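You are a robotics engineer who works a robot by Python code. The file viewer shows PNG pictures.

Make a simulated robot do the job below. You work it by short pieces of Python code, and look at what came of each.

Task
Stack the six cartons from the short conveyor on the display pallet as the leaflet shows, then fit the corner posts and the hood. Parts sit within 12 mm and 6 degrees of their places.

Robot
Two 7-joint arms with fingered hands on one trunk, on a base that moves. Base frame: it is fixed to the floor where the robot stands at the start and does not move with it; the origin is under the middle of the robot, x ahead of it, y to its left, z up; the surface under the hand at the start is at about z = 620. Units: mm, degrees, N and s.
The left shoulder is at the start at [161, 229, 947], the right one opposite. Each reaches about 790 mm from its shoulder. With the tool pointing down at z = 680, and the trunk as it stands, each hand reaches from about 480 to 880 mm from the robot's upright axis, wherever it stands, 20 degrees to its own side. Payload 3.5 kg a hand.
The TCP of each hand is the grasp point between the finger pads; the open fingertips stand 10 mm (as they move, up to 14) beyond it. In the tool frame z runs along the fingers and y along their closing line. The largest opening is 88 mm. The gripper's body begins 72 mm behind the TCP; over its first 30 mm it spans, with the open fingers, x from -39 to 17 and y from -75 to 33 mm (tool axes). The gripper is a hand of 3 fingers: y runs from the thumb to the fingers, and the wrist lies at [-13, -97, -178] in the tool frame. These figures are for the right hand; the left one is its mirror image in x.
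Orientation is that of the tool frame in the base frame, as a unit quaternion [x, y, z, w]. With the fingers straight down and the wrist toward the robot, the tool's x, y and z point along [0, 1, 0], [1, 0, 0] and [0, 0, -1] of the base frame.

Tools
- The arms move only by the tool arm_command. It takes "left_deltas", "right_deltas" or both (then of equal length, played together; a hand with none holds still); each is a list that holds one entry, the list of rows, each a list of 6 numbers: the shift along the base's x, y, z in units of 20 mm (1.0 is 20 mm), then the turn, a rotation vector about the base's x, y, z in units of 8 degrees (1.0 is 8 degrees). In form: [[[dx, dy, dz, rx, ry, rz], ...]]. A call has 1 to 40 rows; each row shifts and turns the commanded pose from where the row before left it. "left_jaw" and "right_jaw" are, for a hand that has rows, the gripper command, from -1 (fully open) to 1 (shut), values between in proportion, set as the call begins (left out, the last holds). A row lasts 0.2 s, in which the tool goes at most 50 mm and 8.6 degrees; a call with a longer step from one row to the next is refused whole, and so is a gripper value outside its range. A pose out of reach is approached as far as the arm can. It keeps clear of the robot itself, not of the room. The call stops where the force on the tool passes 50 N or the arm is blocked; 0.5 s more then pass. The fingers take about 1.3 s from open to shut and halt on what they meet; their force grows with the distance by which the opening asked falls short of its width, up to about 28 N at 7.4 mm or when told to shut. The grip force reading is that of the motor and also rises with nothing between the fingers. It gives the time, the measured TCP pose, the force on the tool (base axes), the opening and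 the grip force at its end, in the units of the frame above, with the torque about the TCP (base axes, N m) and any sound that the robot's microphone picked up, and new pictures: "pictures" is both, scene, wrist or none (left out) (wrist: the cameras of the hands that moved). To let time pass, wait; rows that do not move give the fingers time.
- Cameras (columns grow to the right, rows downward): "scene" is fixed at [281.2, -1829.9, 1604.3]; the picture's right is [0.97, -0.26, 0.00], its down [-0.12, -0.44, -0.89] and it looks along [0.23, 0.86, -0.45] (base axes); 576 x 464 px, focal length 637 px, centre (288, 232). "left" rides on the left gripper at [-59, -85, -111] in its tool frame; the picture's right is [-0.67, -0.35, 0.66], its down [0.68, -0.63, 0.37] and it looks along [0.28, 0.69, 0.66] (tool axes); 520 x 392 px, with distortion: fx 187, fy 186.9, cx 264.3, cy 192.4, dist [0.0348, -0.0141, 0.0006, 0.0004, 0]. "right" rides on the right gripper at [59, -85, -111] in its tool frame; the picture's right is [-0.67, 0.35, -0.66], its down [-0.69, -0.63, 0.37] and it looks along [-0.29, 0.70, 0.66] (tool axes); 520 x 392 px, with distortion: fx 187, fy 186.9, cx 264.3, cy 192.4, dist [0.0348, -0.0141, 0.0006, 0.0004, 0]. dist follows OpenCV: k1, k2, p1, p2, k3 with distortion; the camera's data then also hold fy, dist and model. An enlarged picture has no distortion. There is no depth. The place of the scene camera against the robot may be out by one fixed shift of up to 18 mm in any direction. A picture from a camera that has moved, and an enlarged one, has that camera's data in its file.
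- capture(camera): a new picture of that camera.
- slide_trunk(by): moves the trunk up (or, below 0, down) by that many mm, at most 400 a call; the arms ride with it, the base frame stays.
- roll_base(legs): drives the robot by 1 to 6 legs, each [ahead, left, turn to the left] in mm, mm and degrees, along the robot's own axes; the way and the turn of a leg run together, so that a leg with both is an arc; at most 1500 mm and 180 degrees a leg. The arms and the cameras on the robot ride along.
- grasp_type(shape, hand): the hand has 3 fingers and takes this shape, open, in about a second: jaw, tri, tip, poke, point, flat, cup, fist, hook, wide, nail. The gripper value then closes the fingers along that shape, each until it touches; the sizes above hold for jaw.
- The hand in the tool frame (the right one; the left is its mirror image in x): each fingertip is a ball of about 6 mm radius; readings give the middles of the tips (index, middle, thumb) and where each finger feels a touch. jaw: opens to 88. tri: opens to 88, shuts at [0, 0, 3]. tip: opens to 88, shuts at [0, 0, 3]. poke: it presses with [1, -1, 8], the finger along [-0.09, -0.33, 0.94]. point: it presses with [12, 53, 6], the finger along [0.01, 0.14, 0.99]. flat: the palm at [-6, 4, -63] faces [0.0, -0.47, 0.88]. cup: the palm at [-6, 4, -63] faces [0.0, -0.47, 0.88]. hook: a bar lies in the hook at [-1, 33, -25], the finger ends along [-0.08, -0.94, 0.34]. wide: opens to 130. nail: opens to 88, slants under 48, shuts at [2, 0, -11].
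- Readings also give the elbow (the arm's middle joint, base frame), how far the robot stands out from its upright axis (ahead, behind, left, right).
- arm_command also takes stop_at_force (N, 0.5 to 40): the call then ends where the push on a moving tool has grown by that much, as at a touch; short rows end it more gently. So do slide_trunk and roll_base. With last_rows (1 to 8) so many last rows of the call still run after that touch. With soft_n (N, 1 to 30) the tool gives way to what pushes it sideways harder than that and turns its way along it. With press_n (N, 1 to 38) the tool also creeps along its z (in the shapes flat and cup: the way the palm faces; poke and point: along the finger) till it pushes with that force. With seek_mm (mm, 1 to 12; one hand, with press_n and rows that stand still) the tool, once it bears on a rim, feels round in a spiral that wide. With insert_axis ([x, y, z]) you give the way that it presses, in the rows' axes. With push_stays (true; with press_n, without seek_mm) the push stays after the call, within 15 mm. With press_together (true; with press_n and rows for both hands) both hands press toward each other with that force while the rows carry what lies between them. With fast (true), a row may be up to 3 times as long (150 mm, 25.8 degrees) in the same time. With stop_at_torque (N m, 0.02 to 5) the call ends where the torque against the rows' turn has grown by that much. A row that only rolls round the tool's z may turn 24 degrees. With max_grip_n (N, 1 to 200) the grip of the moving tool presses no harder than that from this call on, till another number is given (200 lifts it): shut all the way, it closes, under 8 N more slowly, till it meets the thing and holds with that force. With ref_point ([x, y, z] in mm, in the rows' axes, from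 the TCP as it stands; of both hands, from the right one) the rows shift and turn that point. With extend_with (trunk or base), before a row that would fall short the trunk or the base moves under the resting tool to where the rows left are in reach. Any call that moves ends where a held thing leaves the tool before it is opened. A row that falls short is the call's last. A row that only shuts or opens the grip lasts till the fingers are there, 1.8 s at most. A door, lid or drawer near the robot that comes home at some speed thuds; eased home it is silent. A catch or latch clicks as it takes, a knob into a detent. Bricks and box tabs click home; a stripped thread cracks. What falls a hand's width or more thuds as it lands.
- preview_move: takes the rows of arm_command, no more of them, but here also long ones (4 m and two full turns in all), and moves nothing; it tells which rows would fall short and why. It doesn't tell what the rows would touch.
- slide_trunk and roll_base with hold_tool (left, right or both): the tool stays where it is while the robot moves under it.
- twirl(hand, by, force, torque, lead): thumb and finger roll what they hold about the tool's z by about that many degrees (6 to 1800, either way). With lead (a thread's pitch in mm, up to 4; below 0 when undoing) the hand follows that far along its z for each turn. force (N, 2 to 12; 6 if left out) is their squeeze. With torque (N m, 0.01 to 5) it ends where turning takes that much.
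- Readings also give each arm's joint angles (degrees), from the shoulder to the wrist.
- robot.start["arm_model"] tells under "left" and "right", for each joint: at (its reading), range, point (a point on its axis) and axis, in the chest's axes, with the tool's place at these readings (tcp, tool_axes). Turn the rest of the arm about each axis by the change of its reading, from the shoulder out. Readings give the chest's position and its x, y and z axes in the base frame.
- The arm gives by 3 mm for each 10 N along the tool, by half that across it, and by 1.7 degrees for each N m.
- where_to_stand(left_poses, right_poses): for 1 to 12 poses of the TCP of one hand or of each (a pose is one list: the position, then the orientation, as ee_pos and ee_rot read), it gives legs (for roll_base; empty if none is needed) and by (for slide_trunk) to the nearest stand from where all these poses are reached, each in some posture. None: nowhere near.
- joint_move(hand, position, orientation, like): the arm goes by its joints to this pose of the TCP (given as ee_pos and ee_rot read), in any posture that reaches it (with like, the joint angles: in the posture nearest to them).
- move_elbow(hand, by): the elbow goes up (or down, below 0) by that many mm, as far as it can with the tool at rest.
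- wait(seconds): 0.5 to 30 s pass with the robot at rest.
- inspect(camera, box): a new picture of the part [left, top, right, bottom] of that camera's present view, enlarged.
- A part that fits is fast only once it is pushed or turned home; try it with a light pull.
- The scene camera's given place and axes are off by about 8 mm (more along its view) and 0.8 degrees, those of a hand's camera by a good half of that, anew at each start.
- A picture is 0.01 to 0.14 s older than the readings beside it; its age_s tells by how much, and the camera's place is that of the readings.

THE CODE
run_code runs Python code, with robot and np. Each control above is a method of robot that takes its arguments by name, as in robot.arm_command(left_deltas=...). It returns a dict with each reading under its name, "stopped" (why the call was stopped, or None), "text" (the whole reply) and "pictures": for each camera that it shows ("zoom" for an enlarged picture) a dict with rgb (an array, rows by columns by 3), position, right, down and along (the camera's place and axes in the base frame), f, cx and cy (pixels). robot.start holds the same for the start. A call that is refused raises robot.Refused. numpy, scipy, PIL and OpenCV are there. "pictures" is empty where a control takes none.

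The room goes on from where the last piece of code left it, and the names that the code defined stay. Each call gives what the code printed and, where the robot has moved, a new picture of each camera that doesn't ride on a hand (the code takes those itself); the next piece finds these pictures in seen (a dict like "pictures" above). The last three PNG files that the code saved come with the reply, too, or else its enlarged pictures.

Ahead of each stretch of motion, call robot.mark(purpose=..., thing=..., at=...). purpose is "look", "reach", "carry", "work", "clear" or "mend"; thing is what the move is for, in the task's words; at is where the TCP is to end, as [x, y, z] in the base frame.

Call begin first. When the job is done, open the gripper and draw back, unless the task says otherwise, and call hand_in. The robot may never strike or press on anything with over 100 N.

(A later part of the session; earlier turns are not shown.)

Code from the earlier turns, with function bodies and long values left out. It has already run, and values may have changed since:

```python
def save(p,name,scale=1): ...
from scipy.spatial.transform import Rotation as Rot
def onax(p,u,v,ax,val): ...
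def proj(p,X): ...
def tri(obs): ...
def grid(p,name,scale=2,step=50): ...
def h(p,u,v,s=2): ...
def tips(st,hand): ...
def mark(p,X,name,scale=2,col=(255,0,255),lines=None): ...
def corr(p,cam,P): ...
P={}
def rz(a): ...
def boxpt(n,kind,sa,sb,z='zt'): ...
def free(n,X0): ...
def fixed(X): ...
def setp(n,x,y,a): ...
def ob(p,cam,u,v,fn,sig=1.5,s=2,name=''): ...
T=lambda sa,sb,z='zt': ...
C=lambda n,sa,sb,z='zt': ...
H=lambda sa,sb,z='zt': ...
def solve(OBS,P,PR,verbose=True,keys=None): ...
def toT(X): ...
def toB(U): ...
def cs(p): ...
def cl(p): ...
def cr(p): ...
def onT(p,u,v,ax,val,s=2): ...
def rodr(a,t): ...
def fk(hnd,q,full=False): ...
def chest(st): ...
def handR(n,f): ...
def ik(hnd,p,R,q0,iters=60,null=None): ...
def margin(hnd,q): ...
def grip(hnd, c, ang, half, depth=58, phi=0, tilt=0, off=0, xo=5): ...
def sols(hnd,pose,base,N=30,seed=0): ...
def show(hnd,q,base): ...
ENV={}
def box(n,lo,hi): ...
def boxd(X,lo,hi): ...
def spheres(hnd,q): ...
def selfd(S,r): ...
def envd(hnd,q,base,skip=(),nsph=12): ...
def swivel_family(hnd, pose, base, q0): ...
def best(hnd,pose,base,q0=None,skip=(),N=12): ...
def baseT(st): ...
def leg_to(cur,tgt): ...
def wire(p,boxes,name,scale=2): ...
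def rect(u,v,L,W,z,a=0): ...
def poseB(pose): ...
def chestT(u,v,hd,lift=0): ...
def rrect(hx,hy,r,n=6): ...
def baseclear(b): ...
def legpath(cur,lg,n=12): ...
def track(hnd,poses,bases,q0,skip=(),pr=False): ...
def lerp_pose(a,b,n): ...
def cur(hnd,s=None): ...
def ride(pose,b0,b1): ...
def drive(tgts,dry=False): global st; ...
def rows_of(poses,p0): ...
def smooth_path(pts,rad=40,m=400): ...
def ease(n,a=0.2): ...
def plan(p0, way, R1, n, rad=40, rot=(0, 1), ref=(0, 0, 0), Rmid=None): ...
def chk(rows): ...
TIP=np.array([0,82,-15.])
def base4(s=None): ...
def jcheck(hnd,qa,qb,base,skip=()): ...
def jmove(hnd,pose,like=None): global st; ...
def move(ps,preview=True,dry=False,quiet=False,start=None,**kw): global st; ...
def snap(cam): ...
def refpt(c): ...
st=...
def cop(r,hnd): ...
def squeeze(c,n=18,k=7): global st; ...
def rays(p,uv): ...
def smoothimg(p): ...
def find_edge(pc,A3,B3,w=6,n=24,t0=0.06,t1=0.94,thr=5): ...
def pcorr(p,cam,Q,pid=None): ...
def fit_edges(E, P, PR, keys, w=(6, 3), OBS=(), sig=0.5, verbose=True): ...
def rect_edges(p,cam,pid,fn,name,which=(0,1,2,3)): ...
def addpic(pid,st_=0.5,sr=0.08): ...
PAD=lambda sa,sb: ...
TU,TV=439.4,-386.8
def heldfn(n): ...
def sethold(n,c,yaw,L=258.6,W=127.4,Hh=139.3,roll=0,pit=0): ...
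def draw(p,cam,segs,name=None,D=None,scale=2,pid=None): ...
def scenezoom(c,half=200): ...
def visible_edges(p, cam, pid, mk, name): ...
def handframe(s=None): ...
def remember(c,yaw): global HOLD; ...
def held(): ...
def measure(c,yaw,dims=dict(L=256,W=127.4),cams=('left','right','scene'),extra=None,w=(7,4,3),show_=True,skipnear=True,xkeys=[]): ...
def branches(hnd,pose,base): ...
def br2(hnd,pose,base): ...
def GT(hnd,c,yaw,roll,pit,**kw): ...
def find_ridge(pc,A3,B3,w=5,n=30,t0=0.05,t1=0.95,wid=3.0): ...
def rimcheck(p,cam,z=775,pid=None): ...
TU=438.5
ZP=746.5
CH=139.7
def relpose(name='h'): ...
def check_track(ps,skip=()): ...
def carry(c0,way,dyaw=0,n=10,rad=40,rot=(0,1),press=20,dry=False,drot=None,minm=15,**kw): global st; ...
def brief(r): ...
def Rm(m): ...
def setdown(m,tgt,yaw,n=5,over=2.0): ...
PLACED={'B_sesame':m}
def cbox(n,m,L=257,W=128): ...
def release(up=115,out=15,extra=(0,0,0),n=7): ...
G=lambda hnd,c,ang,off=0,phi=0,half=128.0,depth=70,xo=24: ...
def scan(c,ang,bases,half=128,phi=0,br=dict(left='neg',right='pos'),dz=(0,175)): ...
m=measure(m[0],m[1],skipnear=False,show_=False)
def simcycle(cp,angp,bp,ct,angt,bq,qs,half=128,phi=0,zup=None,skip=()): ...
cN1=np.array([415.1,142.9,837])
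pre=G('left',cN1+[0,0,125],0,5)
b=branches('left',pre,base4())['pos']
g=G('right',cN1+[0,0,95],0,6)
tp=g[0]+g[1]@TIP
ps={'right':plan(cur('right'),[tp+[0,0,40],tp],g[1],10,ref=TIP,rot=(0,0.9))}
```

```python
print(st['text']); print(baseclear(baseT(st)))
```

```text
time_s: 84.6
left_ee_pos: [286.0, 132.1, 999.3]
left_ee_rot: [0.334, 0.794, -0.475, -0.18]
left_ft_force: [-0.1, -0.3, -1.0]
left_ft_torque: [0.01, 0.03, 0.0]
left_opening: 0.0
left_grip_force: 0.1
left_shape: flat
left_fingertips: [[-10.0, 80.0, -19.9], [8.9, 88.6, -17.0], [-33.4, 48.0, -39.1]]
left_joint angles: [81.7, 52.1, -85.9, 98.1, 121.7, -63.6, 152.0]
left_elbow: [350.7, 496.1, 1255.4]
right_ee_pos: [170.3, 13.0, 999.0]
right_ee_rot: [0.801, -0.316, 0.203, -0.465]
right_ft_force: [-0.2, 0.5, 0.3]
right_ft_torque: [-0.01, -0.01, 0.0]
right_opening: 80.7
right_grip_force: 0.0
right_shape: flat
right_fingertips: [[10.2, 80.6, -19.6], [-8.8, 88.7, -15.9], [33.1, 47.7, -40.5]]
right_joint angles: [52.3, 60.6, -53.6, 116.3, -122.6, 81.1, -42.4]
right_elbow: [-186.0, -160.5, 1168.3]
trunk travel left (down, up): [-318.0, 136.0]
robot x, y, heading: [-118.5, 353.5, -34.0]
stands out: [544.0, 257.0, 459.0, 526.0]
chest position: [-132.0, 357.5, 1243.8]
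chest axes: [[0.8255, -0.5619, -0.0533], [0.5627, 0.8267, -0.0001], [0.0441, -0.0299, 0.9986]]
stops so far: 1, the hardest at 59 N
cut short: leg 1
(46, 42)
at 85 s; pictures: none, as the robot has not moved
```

```python
r=jmove('left',pre,like=b[1])
ps={}
for hnd in ('left','right'):
    g=G(hnd,cN1+[0,0,92],0,5); tp=g[0]+g[1]@TIP
    ps[hnd]=plan(cur(hnd),[tp+[0,0,40],tp] if hnd=='right' else [tp],g[1],10,ref=TIP,rot=(0,0.9))
r=move(ps)
for hnd in ('left','right'): print(toT(tips(st,hnd)))
m=measure(cN1,0,dims=dict(L=257,W=127.4),skipnear=False,w=(4,3))
```

```text
stopped: None t 88.9 base [  4.  372.7 -53.1] trunk [-318.0, 136.0]
  left [500.6 167.7 957. ] F [-0.1 -0.1 -0.1] q [  74.   65.  -90.   74.  -83.   87. -138.] op 0.0 0.1
  right [165.5 -43.8 998.8] F [ 1.1  0.1 -0.4] q [  52.   60.  -54.  116. -123.   81.  -42.] op 80.7 0.1
stopped: None t 91.3 base [  4.  372.7 -53.1] trunk [-318.0, 136.0]
  left [500.8 164.6 923. ] F [-0.1 -0.4 -0.3] q [  71.   62.  -90.   70.  -83.   84. -139.] op 0.0 0.0
  right [329.6 170.4 925.7] F [-0.  -0.4  0.6] q [  75.   14.  -87.  103. -155.   80.   35.] op 80.7 0.0
[[557.  154.6 862.6]
 [558.6 173.5 853.7]
 [558.3 131.3 899.9]]
[[273.4 159.8 864.8]
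 [272.7 178.8 855.8]
 [271.2 137.  903.8]]
edges 16 of 17 median |res| 0.67 outliers []
h_u=414.6±0.3 h_v=142.8±0.6 h_w=836.1±0.4 h_yaw=0.1±0.1 h_roll=0.1±0.3 h_pit=-0.1±0.2
at 91 s; pictures: scene, a.png, b.png, c.png
```

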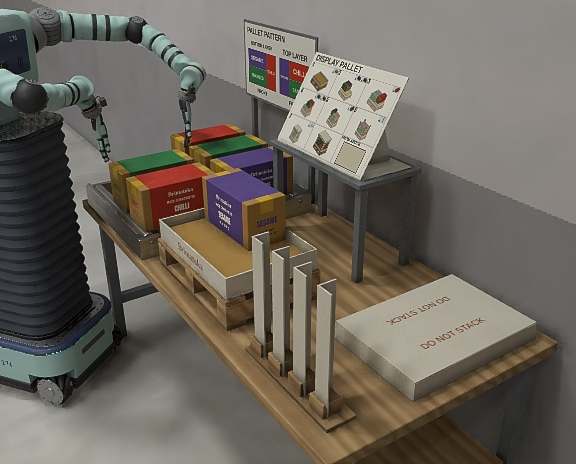

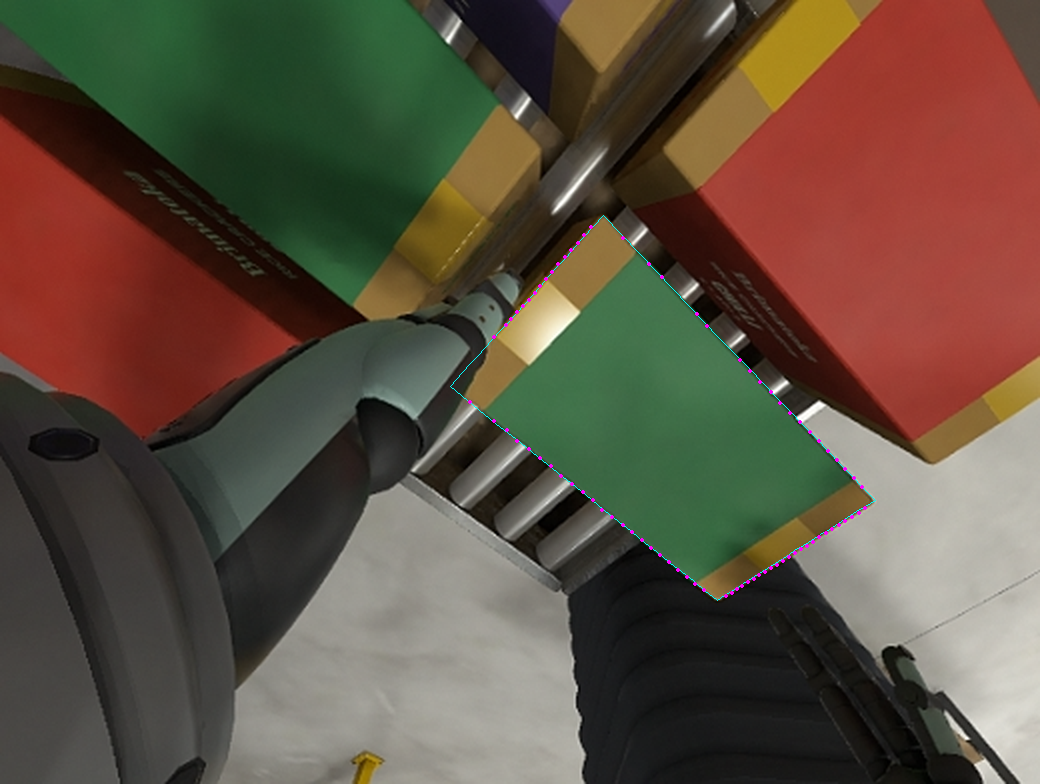

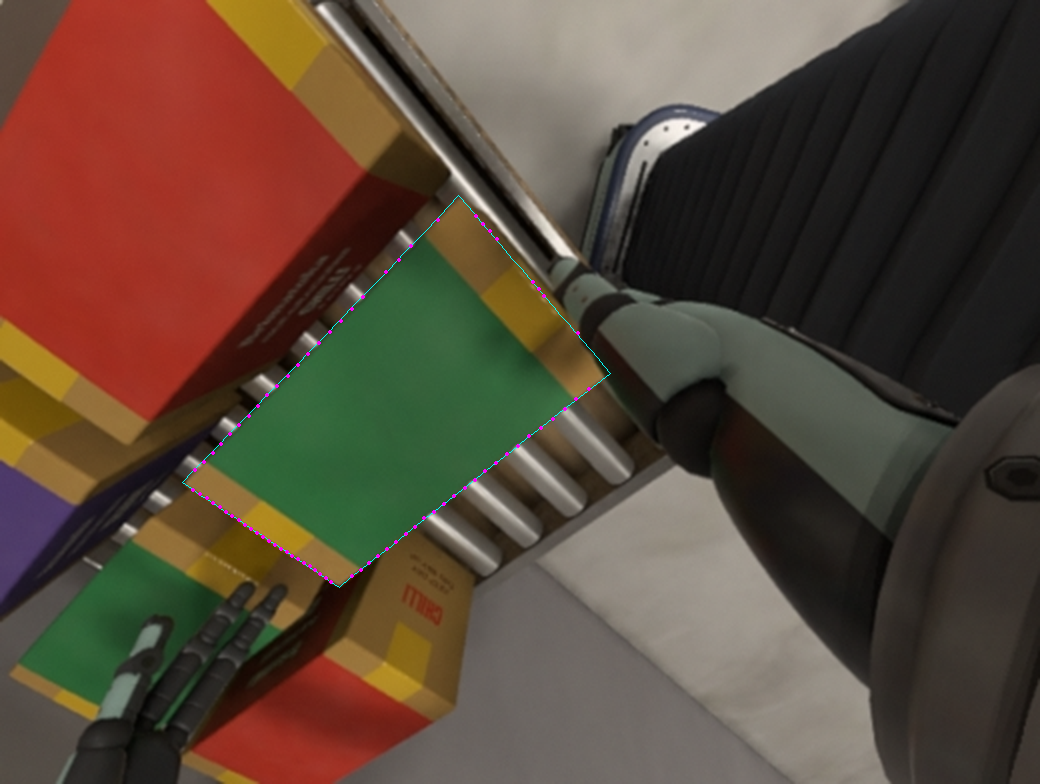

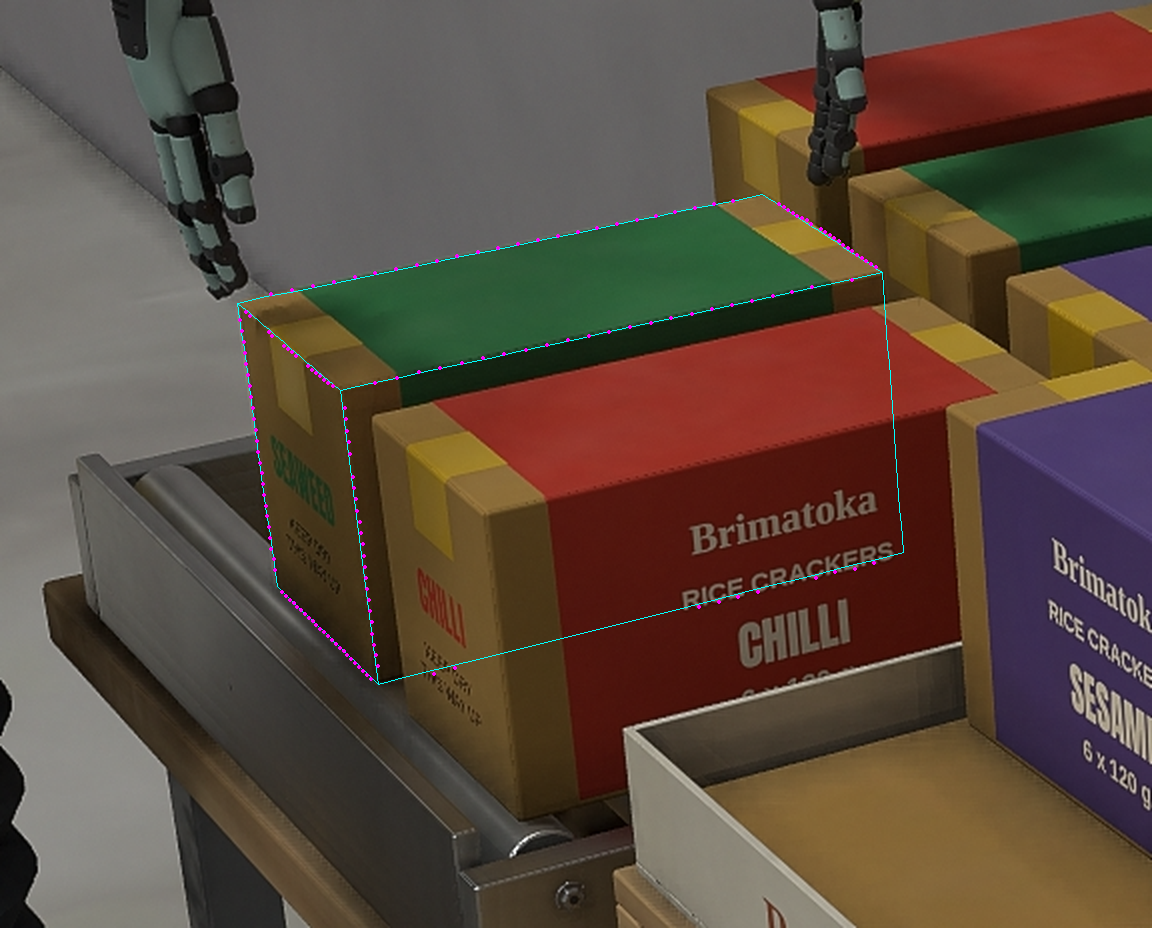

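```python
_move=move
def move(ps,**kw):
    r=_move(ps,**kw)
    if r is not None:
        for hnd in ps:
            p,R=cur(hnd); print('   err',hnd,p-ps[hnd][-1][0],np.degrees(Rot.from_matrix(R@ps[hnd][-1][1].T).as_rotvec()))
    return r
c=m[0]
ps={hnd:plan(cur(hnd),[G(hnd,c,0,5)[0]],G(hnd,c,0,5)[1],5) for hnd in ('left','right')}
check_track(ps,skip=('N1','F1'))
robot.mark(purpose='reach',thing='seaweed carton',at=toB(ps['right'][-1][0]).tolist())
r=move(ps)
print(toT(r['right_elbow']))
```

```text
track left [  61.   49.  -86.   53.  -86.   82. -146.] {'err': np.float64(0.0), 'margin': 26, 'self': 163, 'env': (89, 'F2', 8)}
 track right [  80.    8. -107.   91. -149.   55.   55.] {'err': np.float64(0.0), 'margin': 13, 'self': 95, 'env': (126, 'N0', 9)}
stopped: None t 92.8 base [  4.  372.7 -53.1] trunk [-318.0, 136.0]
  left [502.1 168.9 830.3] F [-0.1  0.1 -0.4] q [  62.   51.  -90.   55.  -82.   79. -145.] op 0.0 0.1
  right [327.4 165.6 828.4] F [-1.3  0.   0.1] q [  64.   10.  -92.   90. -160.   69.   34.] op 80.7 0.0
   err left [ 1.5  2.1 -0.2] [ 0.1 -0.2  0.1]
   err right [-1.2 -1.3 -2.1] [ 0.2 -0.3  0.2]
[   8.4    4.8 1093.9]
at 93 s; pictures: scene
```

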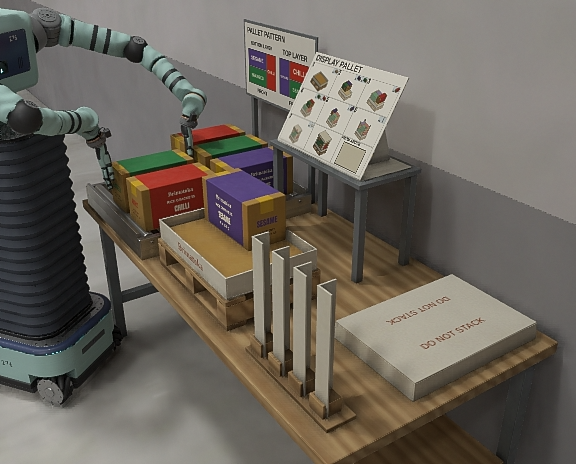

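```python
def elbow_opt(hnd,pose=None,show_=True):
    fam=swivel_family(hnd,pose or cur(hnd),base4(),st[hnd+'_joint angles']); c_,Rc=chestT(*base4()); out=[]
    for q in fam:
        S,rr=spheres(hnd,q); el=c_+Rc@fk(hnd,q,True)[2][3]; out.append((min(margin(hnd,q),selfd(S,rr)/2),el,q))
    bq=max(out,key=lambda x:x[0]); dz=bq[1][2]-st[hnd+'_elbow'][2]
    if show_: print(hnd,'now m%.0f'%margin(hnd,np.array(st[hnd+'_joint angles'])),'best m%.0f'%bq[0],bq[2].round(0),'dz %.0f'%dz)
    return dz
dz=elbow_opt('right'); elbow_opt('left')
r=robot.move_elbow(hand='right',by=float(round(dz))); st=r; brief(r)
robot.mark(purpose='work',thing='squeeze the seaweed carton between both hands',at=st['right_ee_pos'])
r=squeeze(c-[0,0,30],20,7)
ENV.pop('N1')
robot.mark(purpose='carry',thing='seaweed carton',at=(np.array(st['right_ee_pos'])+[0,0,215]).tolist())
r=carry(c,[c+[0,0,215]],n=10,minm=12)
m=measure(c+[0,0,212],0,show_=False); remember(m[0],m[1]); elbow_opt('right'); elbow_opt('left')
```

```text
right now m4 best m20 [  97.   -1. -125.   90. -144.   36.   85.] dz 133
left now m27 best m27 [  59.   49.  -80.   53.  -92.   85. -145.] dz -22
stopped: None t 94.1 base [  4.  372.7 -53.1] trunk [-318.0, 136.0]
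  left [502.3 168.8 830.5] F [-0.8  0.5 -0.4] q [  62.   51.  -90.   55.  -82.   79. -145.] op 0.0 0.0
  right [328.6 165.  828.2] F [-0.1  0.1 -0.3] q [  96.   -1. -124.   90. -144.   37.   83.] op 80.7 0.1
stopped: None t 96.0 base [  4.  372.7 -53.1] trunk [-318.0, 136.0]
  left [490.9 168.4 830.8] F [21.3 -0.9 -2.2] q [  62.   53.  -90.   61.  -83.   76. -139.] op 80.4 0.0
  right [342.2 165.4 827.6] F [-21.3  -1.1   0. ] q [  97.   -3. -124.   86. -138.   35.   80.] op 0.0 0.0
  * left_mean force [12.1, 4.15, -1.23]
  * left_touch [[-10.1, 78.5, -17.1], [9.0, 87.4, -13.3], [-25.8, 23.0, -47.9]]
  * right_mean force [-12.03, -4.68, 0.09]
  * right_touch [[10.1, 78.8, -16.6], [-8.3, 88.0, -12.4], [25.2, 22.4, -49.2]]
left cop [490. 148. 833.] [[549.4, 158.9, 770.1], [549.2, 178.6, 762.2], [552.0, 136.5, 809.1]]
right cop [343. 145. 827.] [[284.3, 156.8, 767.7], [284.5, 176.3, 758.5], [282.1, 131.9, 805.6]]
 track left [  81.   71.  -84.   82.  -88.   98. -133.] {'err': np.float64(0.0), 'margin': 33, 'self': 168, 'env': (86, 'F1', 8)}
 track right [ 114.   19. -100.  107. -116.   54.   52.] {'err': np.float64(0.0), 'margin': 24, 'self': 84, 'env': (130, 'N0', 9)}
stopped: None t 98.5 base [  4.  372.7 -53.1] trunk [-318.0, 136.0]
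  left [ 492.5  168.6 1045.1] F [20.9 -0.1 -3.7] q [  82.   72.  -88.   83.  -85.   95. -133.] op 0.0 0.0
  right [ 341.6  163.8 1041.6] F [-20.4  -0.1  -3.7] q [ 124.   16. -108.  108. -108.   42.   61.] op 80.5 0.0
  * left_touch [[-8.7, 79.3, -15.6], [10.5, 87.5, -12.0], [-25.9, 25.8, -46.9]]
  * right_touch [[9.8, 77.6, -16.9], None, [25.6, 22.4, -48.2]]
edges 15 of 15 median |res| 0.46 outliers []
h_u=416.4±0.5 h_v=143.6±0.6 h_w=1048.8±0.3 h_yaw=-0.1±0.2 h_roll=-0.2±0.2 h_pit=0.1±0.1
hold (array([ -1.4, -22.5,   5.4]), np.float64(-1.911612966510568))
right now m36 best m37 [ 119.   18. -105.  107. -111.   46.   57.] dz -16
left now m39 best m38 [  79.   70.  -83.   81.  -89.   99. -134.] dz -14
at 98 s; pictures: scene, 212_zoom.png
```

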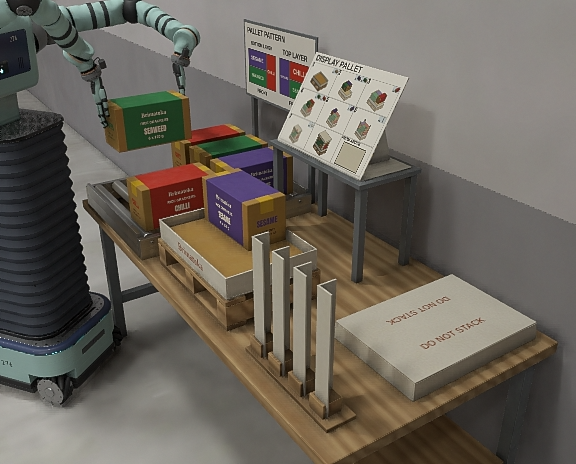

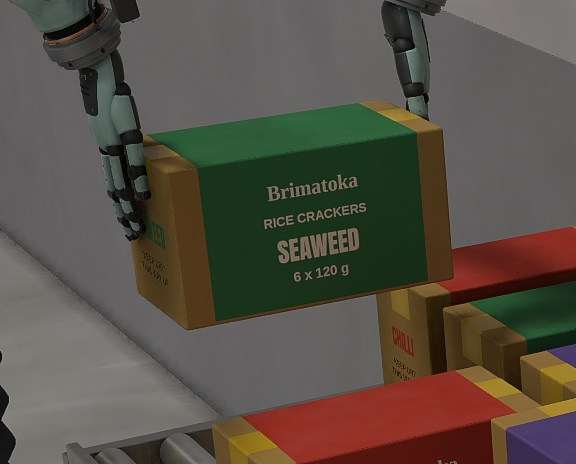

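```python
tgt=np.array([TU-64.7,TV+64.0,ZP+CH])
robot.mark(purpose='carry',thing='seaweed carton',at=toB(tgt+[-24,-74,-5]).tolist())
r=drive([(-60,-340,5)]); print(r['text'][-200:])
c,yaw=held(); print(c,yaw)
r=carry(c,[[tgt[0]-14,tgt[1]-3,c[2]],tgt+[-14,-3,48]],90-yaw,n=16,rad=50,rot=(0,0.6))
c,yaw=held(); print(c,yaw)
m=measure(c,yaw); print(tgt)
```

```text
legs [[242.59728404436981, -706.7669943793005, 58.15]] clear [91. 73.]
stopped: None t 103.1 base [ -75.4 -344.     3.9] trunk [-317.0, 137.0]
  left [ 362.2  -42.2 1045.1] F [10.8 15.9 -4.4] q [  82.   72.  -88.   83.  -85.   96. -133.] op 80.4 0.1
  right [ 286.  -170.  1042.7] F [-10.  -16.2  -5.1] q [ 124.   16. -108.  107. -108.   42.   60.] op 0.0 0.0
  * left_touch [[-10.1, 78.1, -15.9], None, [-23.4, 26.6, -46.0]]
  * right_touch [[10.0, 78.7, -17.3], [-9.0, 88.0, -13.5], [25.9, 23.2, -47.6]]
  * cut short leg 1
 536.0, 303.0]
chest position: [33.4, -351.6, 1242.0]
chest axes: [[0.9202, 0.3876, -0.0555], [-0.3883, 0.9215, -0.0015], [0.0505, 0.023, 0.9985]]
stops so far: 1, the hardest at 59 N
cut short: leg 1
[ 342.8 -118.8 1049.3] 57.311406051183404
 track left [  72.   54.  -86.  106. -105.   57.  -46.] {'err': np.float64(0.0), 'margin': 31, 'self': 169, 'env': (165, 'B_sesame', 9)}
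 track right [  77.   58.  -95.  111. -105.   48.  -32.] {'err': np.float64(0.0), 'margin': 25, 'self': 77, 'env': (161, 'B_sesame', 8)}
stopped: stopped in row 15 (left hand): the force on the tool passed its limit at 56 N (the readings are from after the stop); the commanded pose is now the measured one t 106.5 base [ -75.3 -344.     3.9] trunk [-318.0, 136.0]
  left [ 347.8 -278.   984.8] F [-2.  -0.6 15.6] q [  81.   52.  -86.  108. -106.   67.  -42.] op 0.0 0.0
  right [ 342.5 -373.8  970.7] F [ 0.3 -0.4 -0.3] q [ 102.   52. -119.  114.  -85.   29.  -25.] op 0.0 0.1
  * left_touch [None, [8.3, 94.5, -14.3], None]
  * stopped in row 15 (left hand) the force on the tool passed its limit at 56 N (the readings are from after the stop); the commanded pose is now the measured one
Traceback (most recent call last):
  File "code53", line 6, in <module>
    r=carry(c,[[tgt[0]-14,tgt[1]-3,c[2]],tgt+[-14,-3,48]],90-yaw,n=16,rad=50,rot=(0,0.6))
  File "code43", line 18, in carry
    assert r['stopped'] is None
           ^^^^^^^^^^^^^^^^^^^^
AssertionError
at 106 s; hardest force stop 56 N; pictures: scene
```

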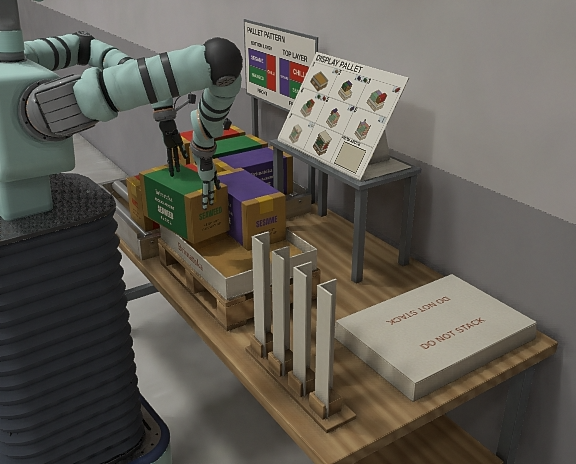

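```python
print(st['text'])
pl=snap('left'); prr=snap('right'); pz=scenezoom((400,-300,850),260)
save(pl,'a.png',2); save(prr,'b.png',2); mark(cs(pz),np.vstack([tips(st,'left'),tips(st,'right')]),'c.png')
for hnd in ('left','right'): print(toT(tips(st,hnd)))
```

```text
time_s: 106.5
left_ee_pos: [419.7, -148.5, 984.8]
left_ee_rot: [-0.144, 0.872, -0.461, 0.076]
left_ft_force: [-1.7, -1.2, 15.6]
left_ft_torque: [0.87, 0.55, 0.08]
left_opening: 0.0
left_grip_force: 0.0
left_shape: flat
left_fingertips: [[-9.7, 80.3, -21.2], [11.3, 87.9, -15.9], [-34.4, 47.5, -39.8]]
left_touch: [-, [8.3, 94.5, -14.3], -]
left_joint angles: [81.1, 51.6, -85.8, 108.0, -105.8, 66.7, -42.1]
left_elbow: [175.1, 123.1, 1245.9]
right_ee_pos: [446.2, -240.7, 970.7]
right_ee_rot: [0.852, 0.139, -0.087, -0.498]
right_ft_force: [0.4, -0.3, -0.3]
right_ft_torque: [-0.01, -0.06, 0.03]
right_opening: 0.0
right_grip_force: 0.1
right_shape: flat
right_fingertips: [[9.8, 81.4, -21.8], [-9.0, 90.4, -15.2], [32.5, 47.0, -39.3]]
right_joint angles: [102.3, 51.5, -119.1, 113.5, -85.3, 29.3, -25.4]
right_elbow: [468.2, -563.1, 1333.9]
left joints allow a turn about the tool's z of: [280.0, -360.0]
right joints allow a turn about the tool's z of: [300.0, -10.0]
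trunk travel left (down, up): [-318.0, 136.0]
robot x, y, heading: [41.7, -349.7, 23.0]
stands out: [505.0, 260.0, 453.0, 438.0]
chest position: [34.8, -354.8, 1242.1]
chest axes: [[0.9201, 0.3877, -0.0558], [-0.3883, 0.9215, 0.0009], [0.0517, 0.0209, 0.9984]]
stops so far: 2, the hardest at 59 N
stopped in row 15 (left hand): the force on the tool passed its limit at 56 N (the readings are from after the stop); the commanded pose is now the measured one
[[ 357.9 -215.3  930.4]
 [ 336.9 -215.2  921.1]
 [ 382.6 -218.6  968. ]]
[[ 351.5 -432.6  910.3]
 [ 332.6 -431.2  899.4]
 [ 374.5 -431.2  948.6]]
at 106 s; pictures: a.png, b.png, c.png
```

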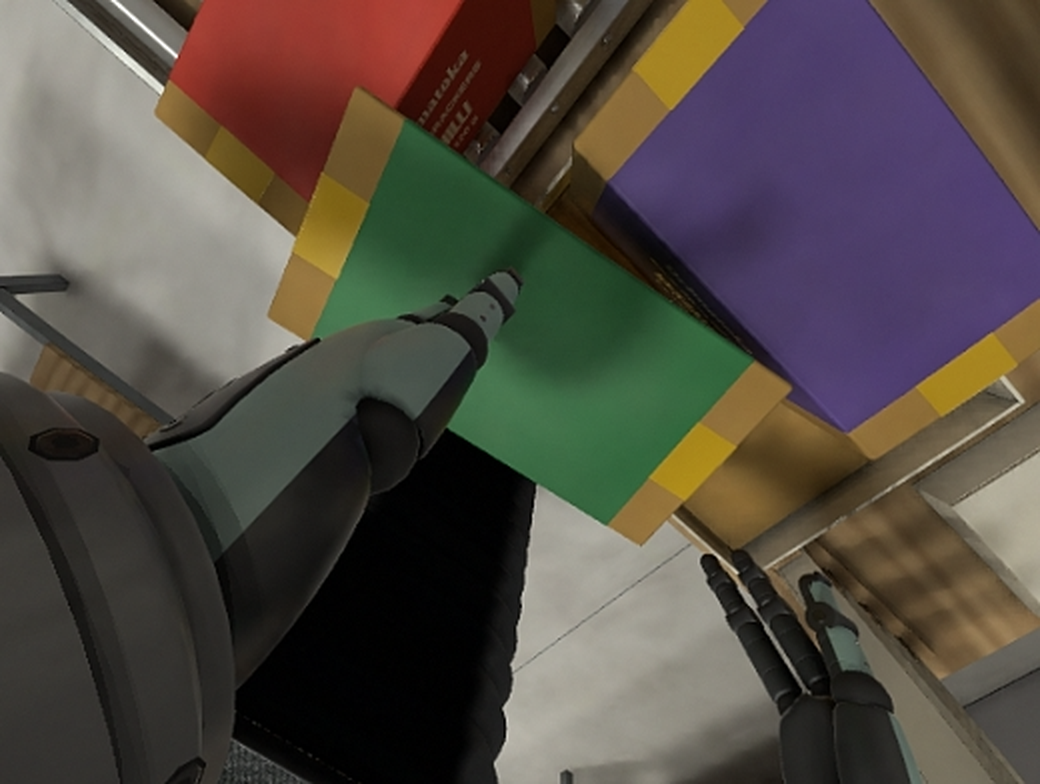

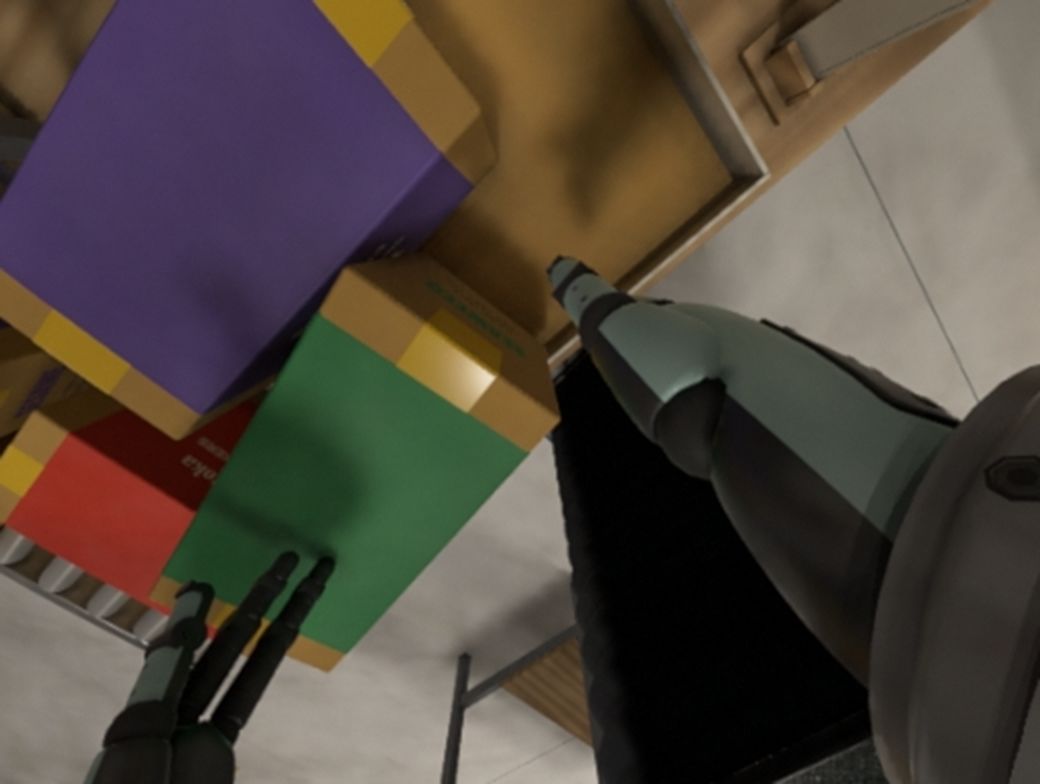

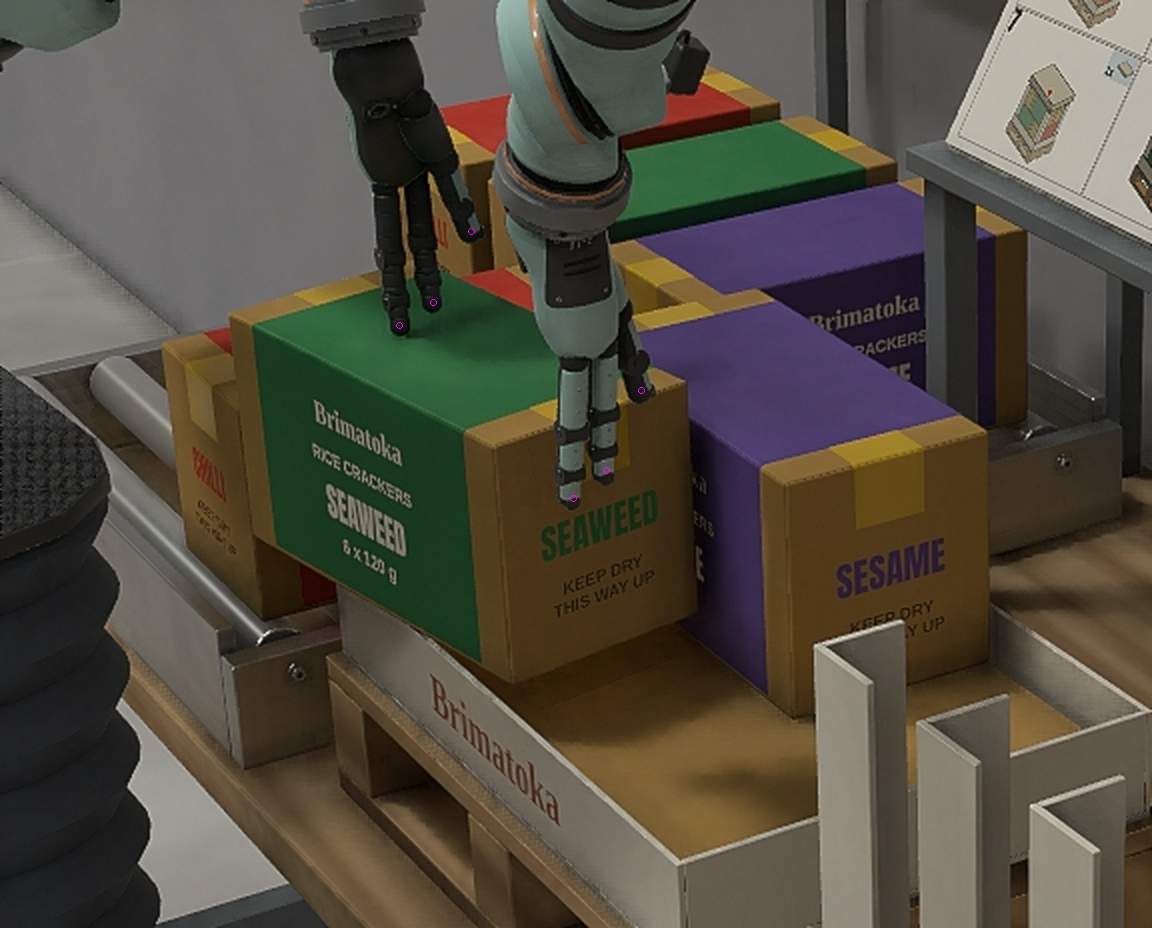

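```python
pts=[onT(cl(pl),*q,2,915) for q in [(359,87),(791,386),(641,544),(269,316)]]; print(pts)
c=np.mean(pts,0); d=pts[0]-pts[1]; yaw=np.degrees(np.arctan2(d[1],d[0])); print(c,yaw)
mS=measure(PLACED['B_sesame'][0],91.3,skipnear=False,show_=False)
m=measure(c,yaw,skipnear=False)
mk=heldfn('h'); print([toT(mk(a,b,1)(P)) for a,b in ((1,1),(1,-1),(-1,-1),(-1,1))])
```

```text
[array([ 394.3, -111. ,  915. ]), array([ 436.4, -360.7,  915. ]), array([ 313.9, -382.3,  915. ]), array([ 272.3, -130.6,  915. ])]
[ 354.2 -246.1  915. ] 99.57064898738437
edges 23 of 23 median |res| 0.93 outliers [('qleft', 'left(-1, 1, 0)(-1, 1, 1)', [4.0, 4.0]), (None, 'scene(-1, 1, 0)(1, 1, 0)', [-5.0, 1.0])]
h_u=511.1±0.7 h_v=-322.5±1.0 h_w=886.1±0.6 h_yaw=89.8±0.2 h_roll=0.4±0.2 h_pit=-0.1±0.2
edges 20 of 20 median |res| 0.44 outliers []
h_u=353.6±0.4 h_v=-245.8±0.6 h_w=915.4±0.4 h_yaw=99.4±0.1 h_roll=-0.1±0.2 h_pit=-0.1±0.1
[array([ 270. , -129.7,  776.2]), array([ 395.7, -108.9,  776.4]), array([ 437.5, -361.4,  775.9]), array([ 311.8, -382.2,  775.8])]
at 106 s; pictures: a.png, b.png, c.png
```

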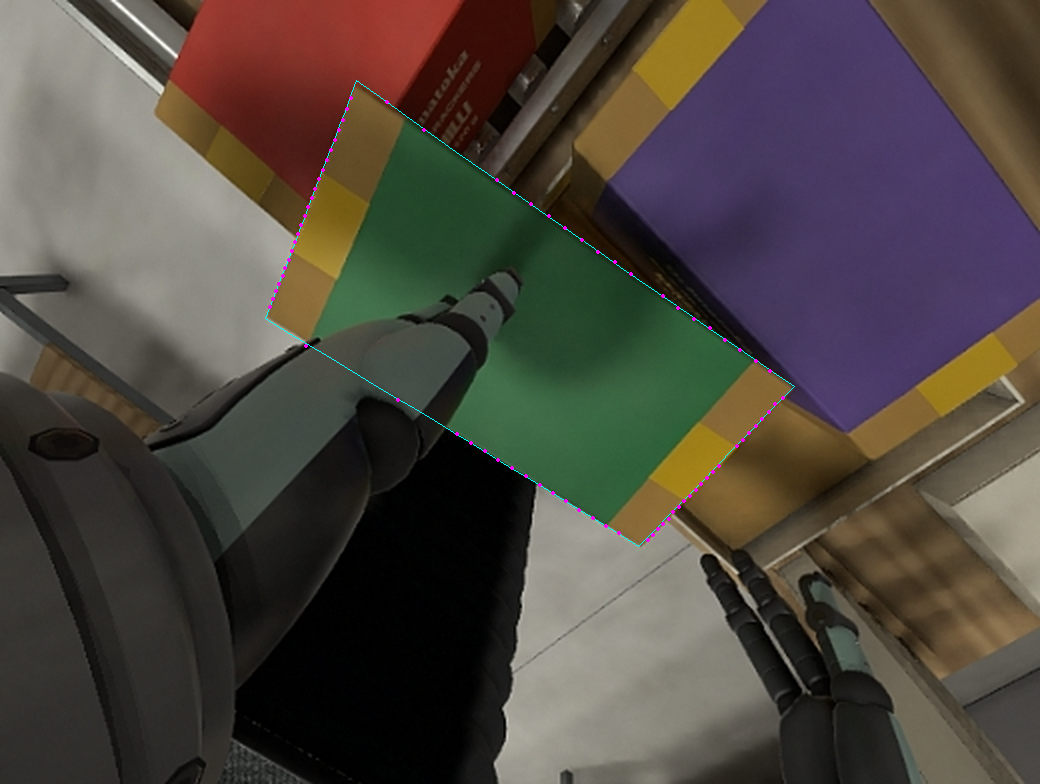

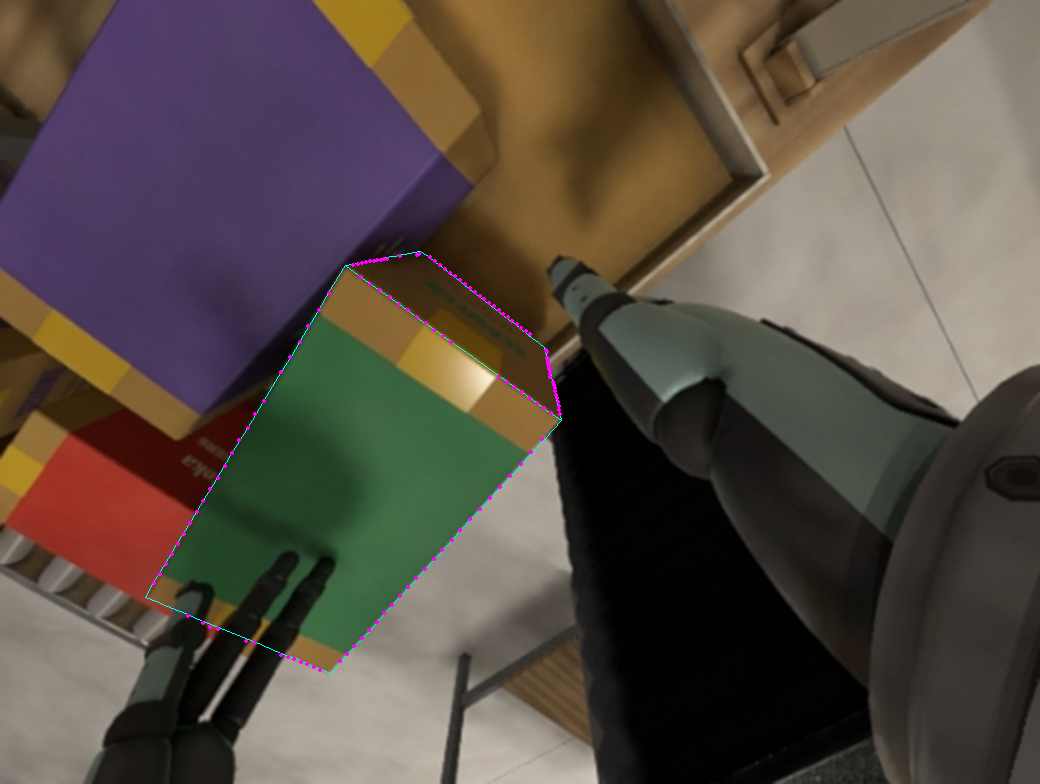

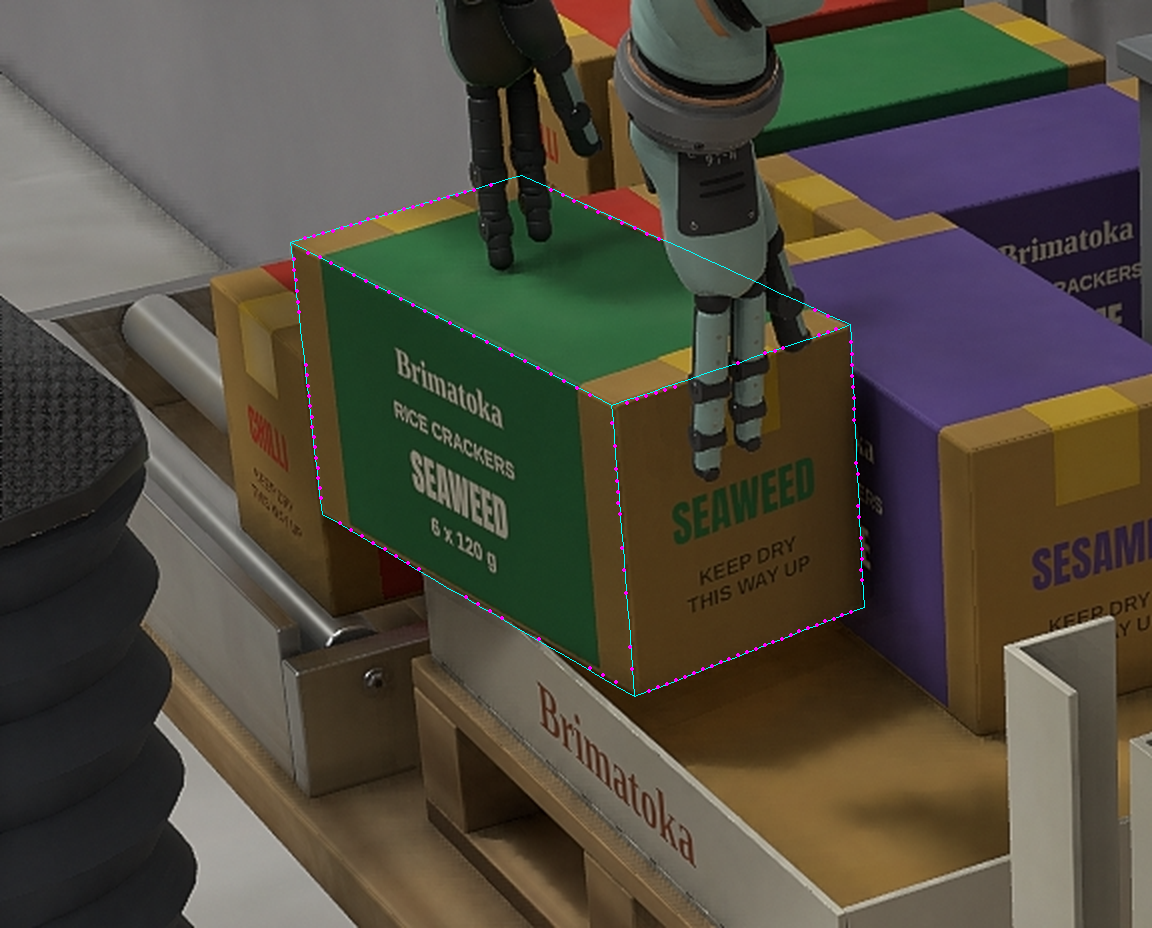

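```python
mW=m; c,yaw=m[0],m[1]
G=lambda hnd,c,ang,off=0,phi=0,half=128.0,depth=86,xo=22: grip(hnd,c,ang,half,tilt=-1,off=off,phi=phi,xo=xo,depth=depth)
g=G('right',c,yaw,0.5); tp=g[0]+g[1]@TIP; ax=rz(yaw)@[1,0,0]; p,R=cur('right'); print(p+R@TIP,tp)
ps={'right':plan((p,R),[tp-ax*22+[0,0,10],tp-ax*8,tp],g[1],9,ref=TIP,rad=15,rot=(0,0.7))}
check_track(ps)
robot.mark(purpose='mend',thing='steady the slipped seaweed carton',at=toB(g[0]).tolist())
r=move(ps); print(toT(tips(st,'right'))); elbow_opt('right')
```

```text
[ 341.7 -427.   906.5] [ 353.8 -382.1  829.4]
 track right [ 77.  42. -97.  96. -99.  47. -44.] {'err': np.float64(0.0), 'margin': 33, 'self': 150, 'env': (118, 'B_sesame', 8)}
stopped: None t 109.5 base [ -75.5 -343.9    3.9] trunk [-318.0, 136.0]
  left [ 344.6 -279.7  986. ] F [ 0.6 -1.1 12.3] q [  80.   52.  -85.  108. -106.   66.  -42.] op 0.0 0.1
  right [ 341.2 -330.5  894. ] F [-0.2 -0.3  0.4] q [  90.   39. -115.   98.  -82.   30.  -41.] op 0.0 0.1
  * left_touch [None, [8.9, 96.0, -15.9], None]
   err right [-4.  -0.7  0.3] [ 0.5 -0.1  0.2]
[[ 360.7 -386.2  833. ]
 [ 341.9 -387.8  821.9]
 [ 383.5 -382.3  871.2]]
right now m32 best m46 [  64.   43.  -79.   98. -114.   62.  -49.] dz -111
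at 110 s; pictures: scene
```

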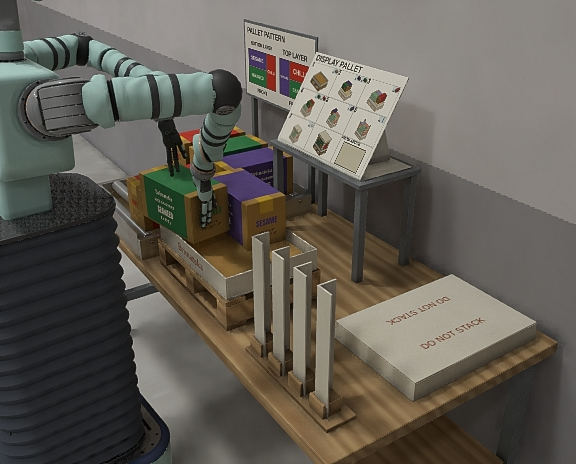

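```python
r=robot.move_elbow(hand='right',by=-105); st=r; brief(r)
p,R=cur('right'); ps={'right':lerp_pose((p,R),(g[0]+ax*6.5,g[1]),3)}
r=move(ps); print(toT(tips(st,'right')))
```

```text
stopped: None t 110.8 base [ -75.5 -343.9    3.9] trunk [-318.0, 136.0]
  left [ 344.7 -279.5  985.5] F [-0.3 -0.1 13.7] q [  80.   52.  -85.  108. -106.   66.  -42.] op 0.0 0.0
  right [ 341.1 -330.8  894.3] F [-0.3  0.2 -0.3] q [  66.   43.  -83.   98. -113.   60.  -46.] op 0.0 0.0
  * left_touch [None, [9.0, 96.4, -17.1], None]
stopped: None t 111.9 base [ -75.5 -344.     3.9] trunk [-318.0, 136.0]
  left [ 344.7 -279.9  985.7] F [ 1.2 -1.1 13.5] q [  80.   52.  -85.  108. -106.   66.  -42.] op 0.0 0.1
  right [ 347.3 -324.1  894.6] F [-0.8 -3.3  0.3] q [  67.   41.  -83.   97. -113.   60.  -45.] op 0.0 0.1
  * left_touch [None, [8.7, 96.9, -16.4], None]
  * right_touch [None, None, [21.9, 7.4, -54.4]]
   err right [ 3.2 -0.7  0.9] [-0.1 -0.3 -0.5]
[[ 366.4 -380.6  834.3]
 [ 347.6 -382.2  823.1]
 [ 389.5 -376.8  872.6]]
at 112 s; pictures: scene
```

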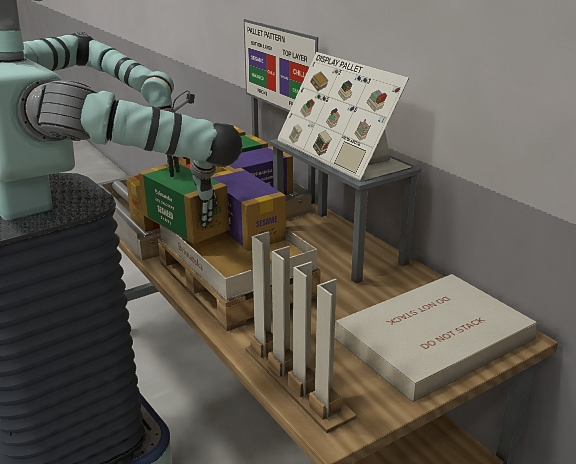

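```python
g=G('left',c,yaw,4); tp=g[0]+g[1]@TIP; p,R=cur('left'); t0=p+R@TIP; print(t0,tp)
ps={'left':plan((p,R),[t0+[0,0,22],[tp[0],tp[1],t0[2]+20]+ax*3,tp],g[1],11,ref=TIP,rad=14,rot=(0.1,0.6))}
check_track(ps)
robot.mark(purpose='mend',thing='grip the slipped seaweed carton anew',at=toB(g[0]).tolist())
r=move(ps); print(toT(tips(st,'left')))
m=measure(c,yaw,show_=True)
```

```text
[ 345.3 -222.3  925.4] [ 309.4 -113.3  829.4]
 track left [  62.   66.  -86.  109. -107.   50.  -45.] {'err': np.float64(0.0), 'margin': 25, 'self': 162, 'env': (137, 'N0', 8)}
stopped: None t 114.5 base [ -75.5 -343.9    4. ] trunk [-318.0, 136.0]
  left [ 315.  -162.4  892.9] F [-0.5  0.7  0.7] q [  60.   67.  -85.  111. -106.   48.  -46.] op 0.0 0.0
  right [ 347.2 -322.8  894.1] F [ 0.7 -1.9  1.3] q [  67.   41.  -83.   97. -113.   60.  -45.] op 0.0 0.0
  * right_touch [None, None, [18.7, 6.4, -55.3]]
   err left [-3.   3.1 -0.8] [-1.5 -0.1 -0.1]
[[ 315.4 -105.6  831.6]
 [ 297.1 -108.3  822. ]
 [ 339.7 -100.3  869.2]]
edges 15 of 15 median |res| 0.46 outliers []
h_u=353.6±0.3 h_v=-239.7±0.7 h_w=915.1±0.3 h_yaw=99.7±0.1 h_roll=-0.0±0.2 h_pit=-0.0±0.1
at 114 s; pictures: scene, a.png, b.png, c.png
```

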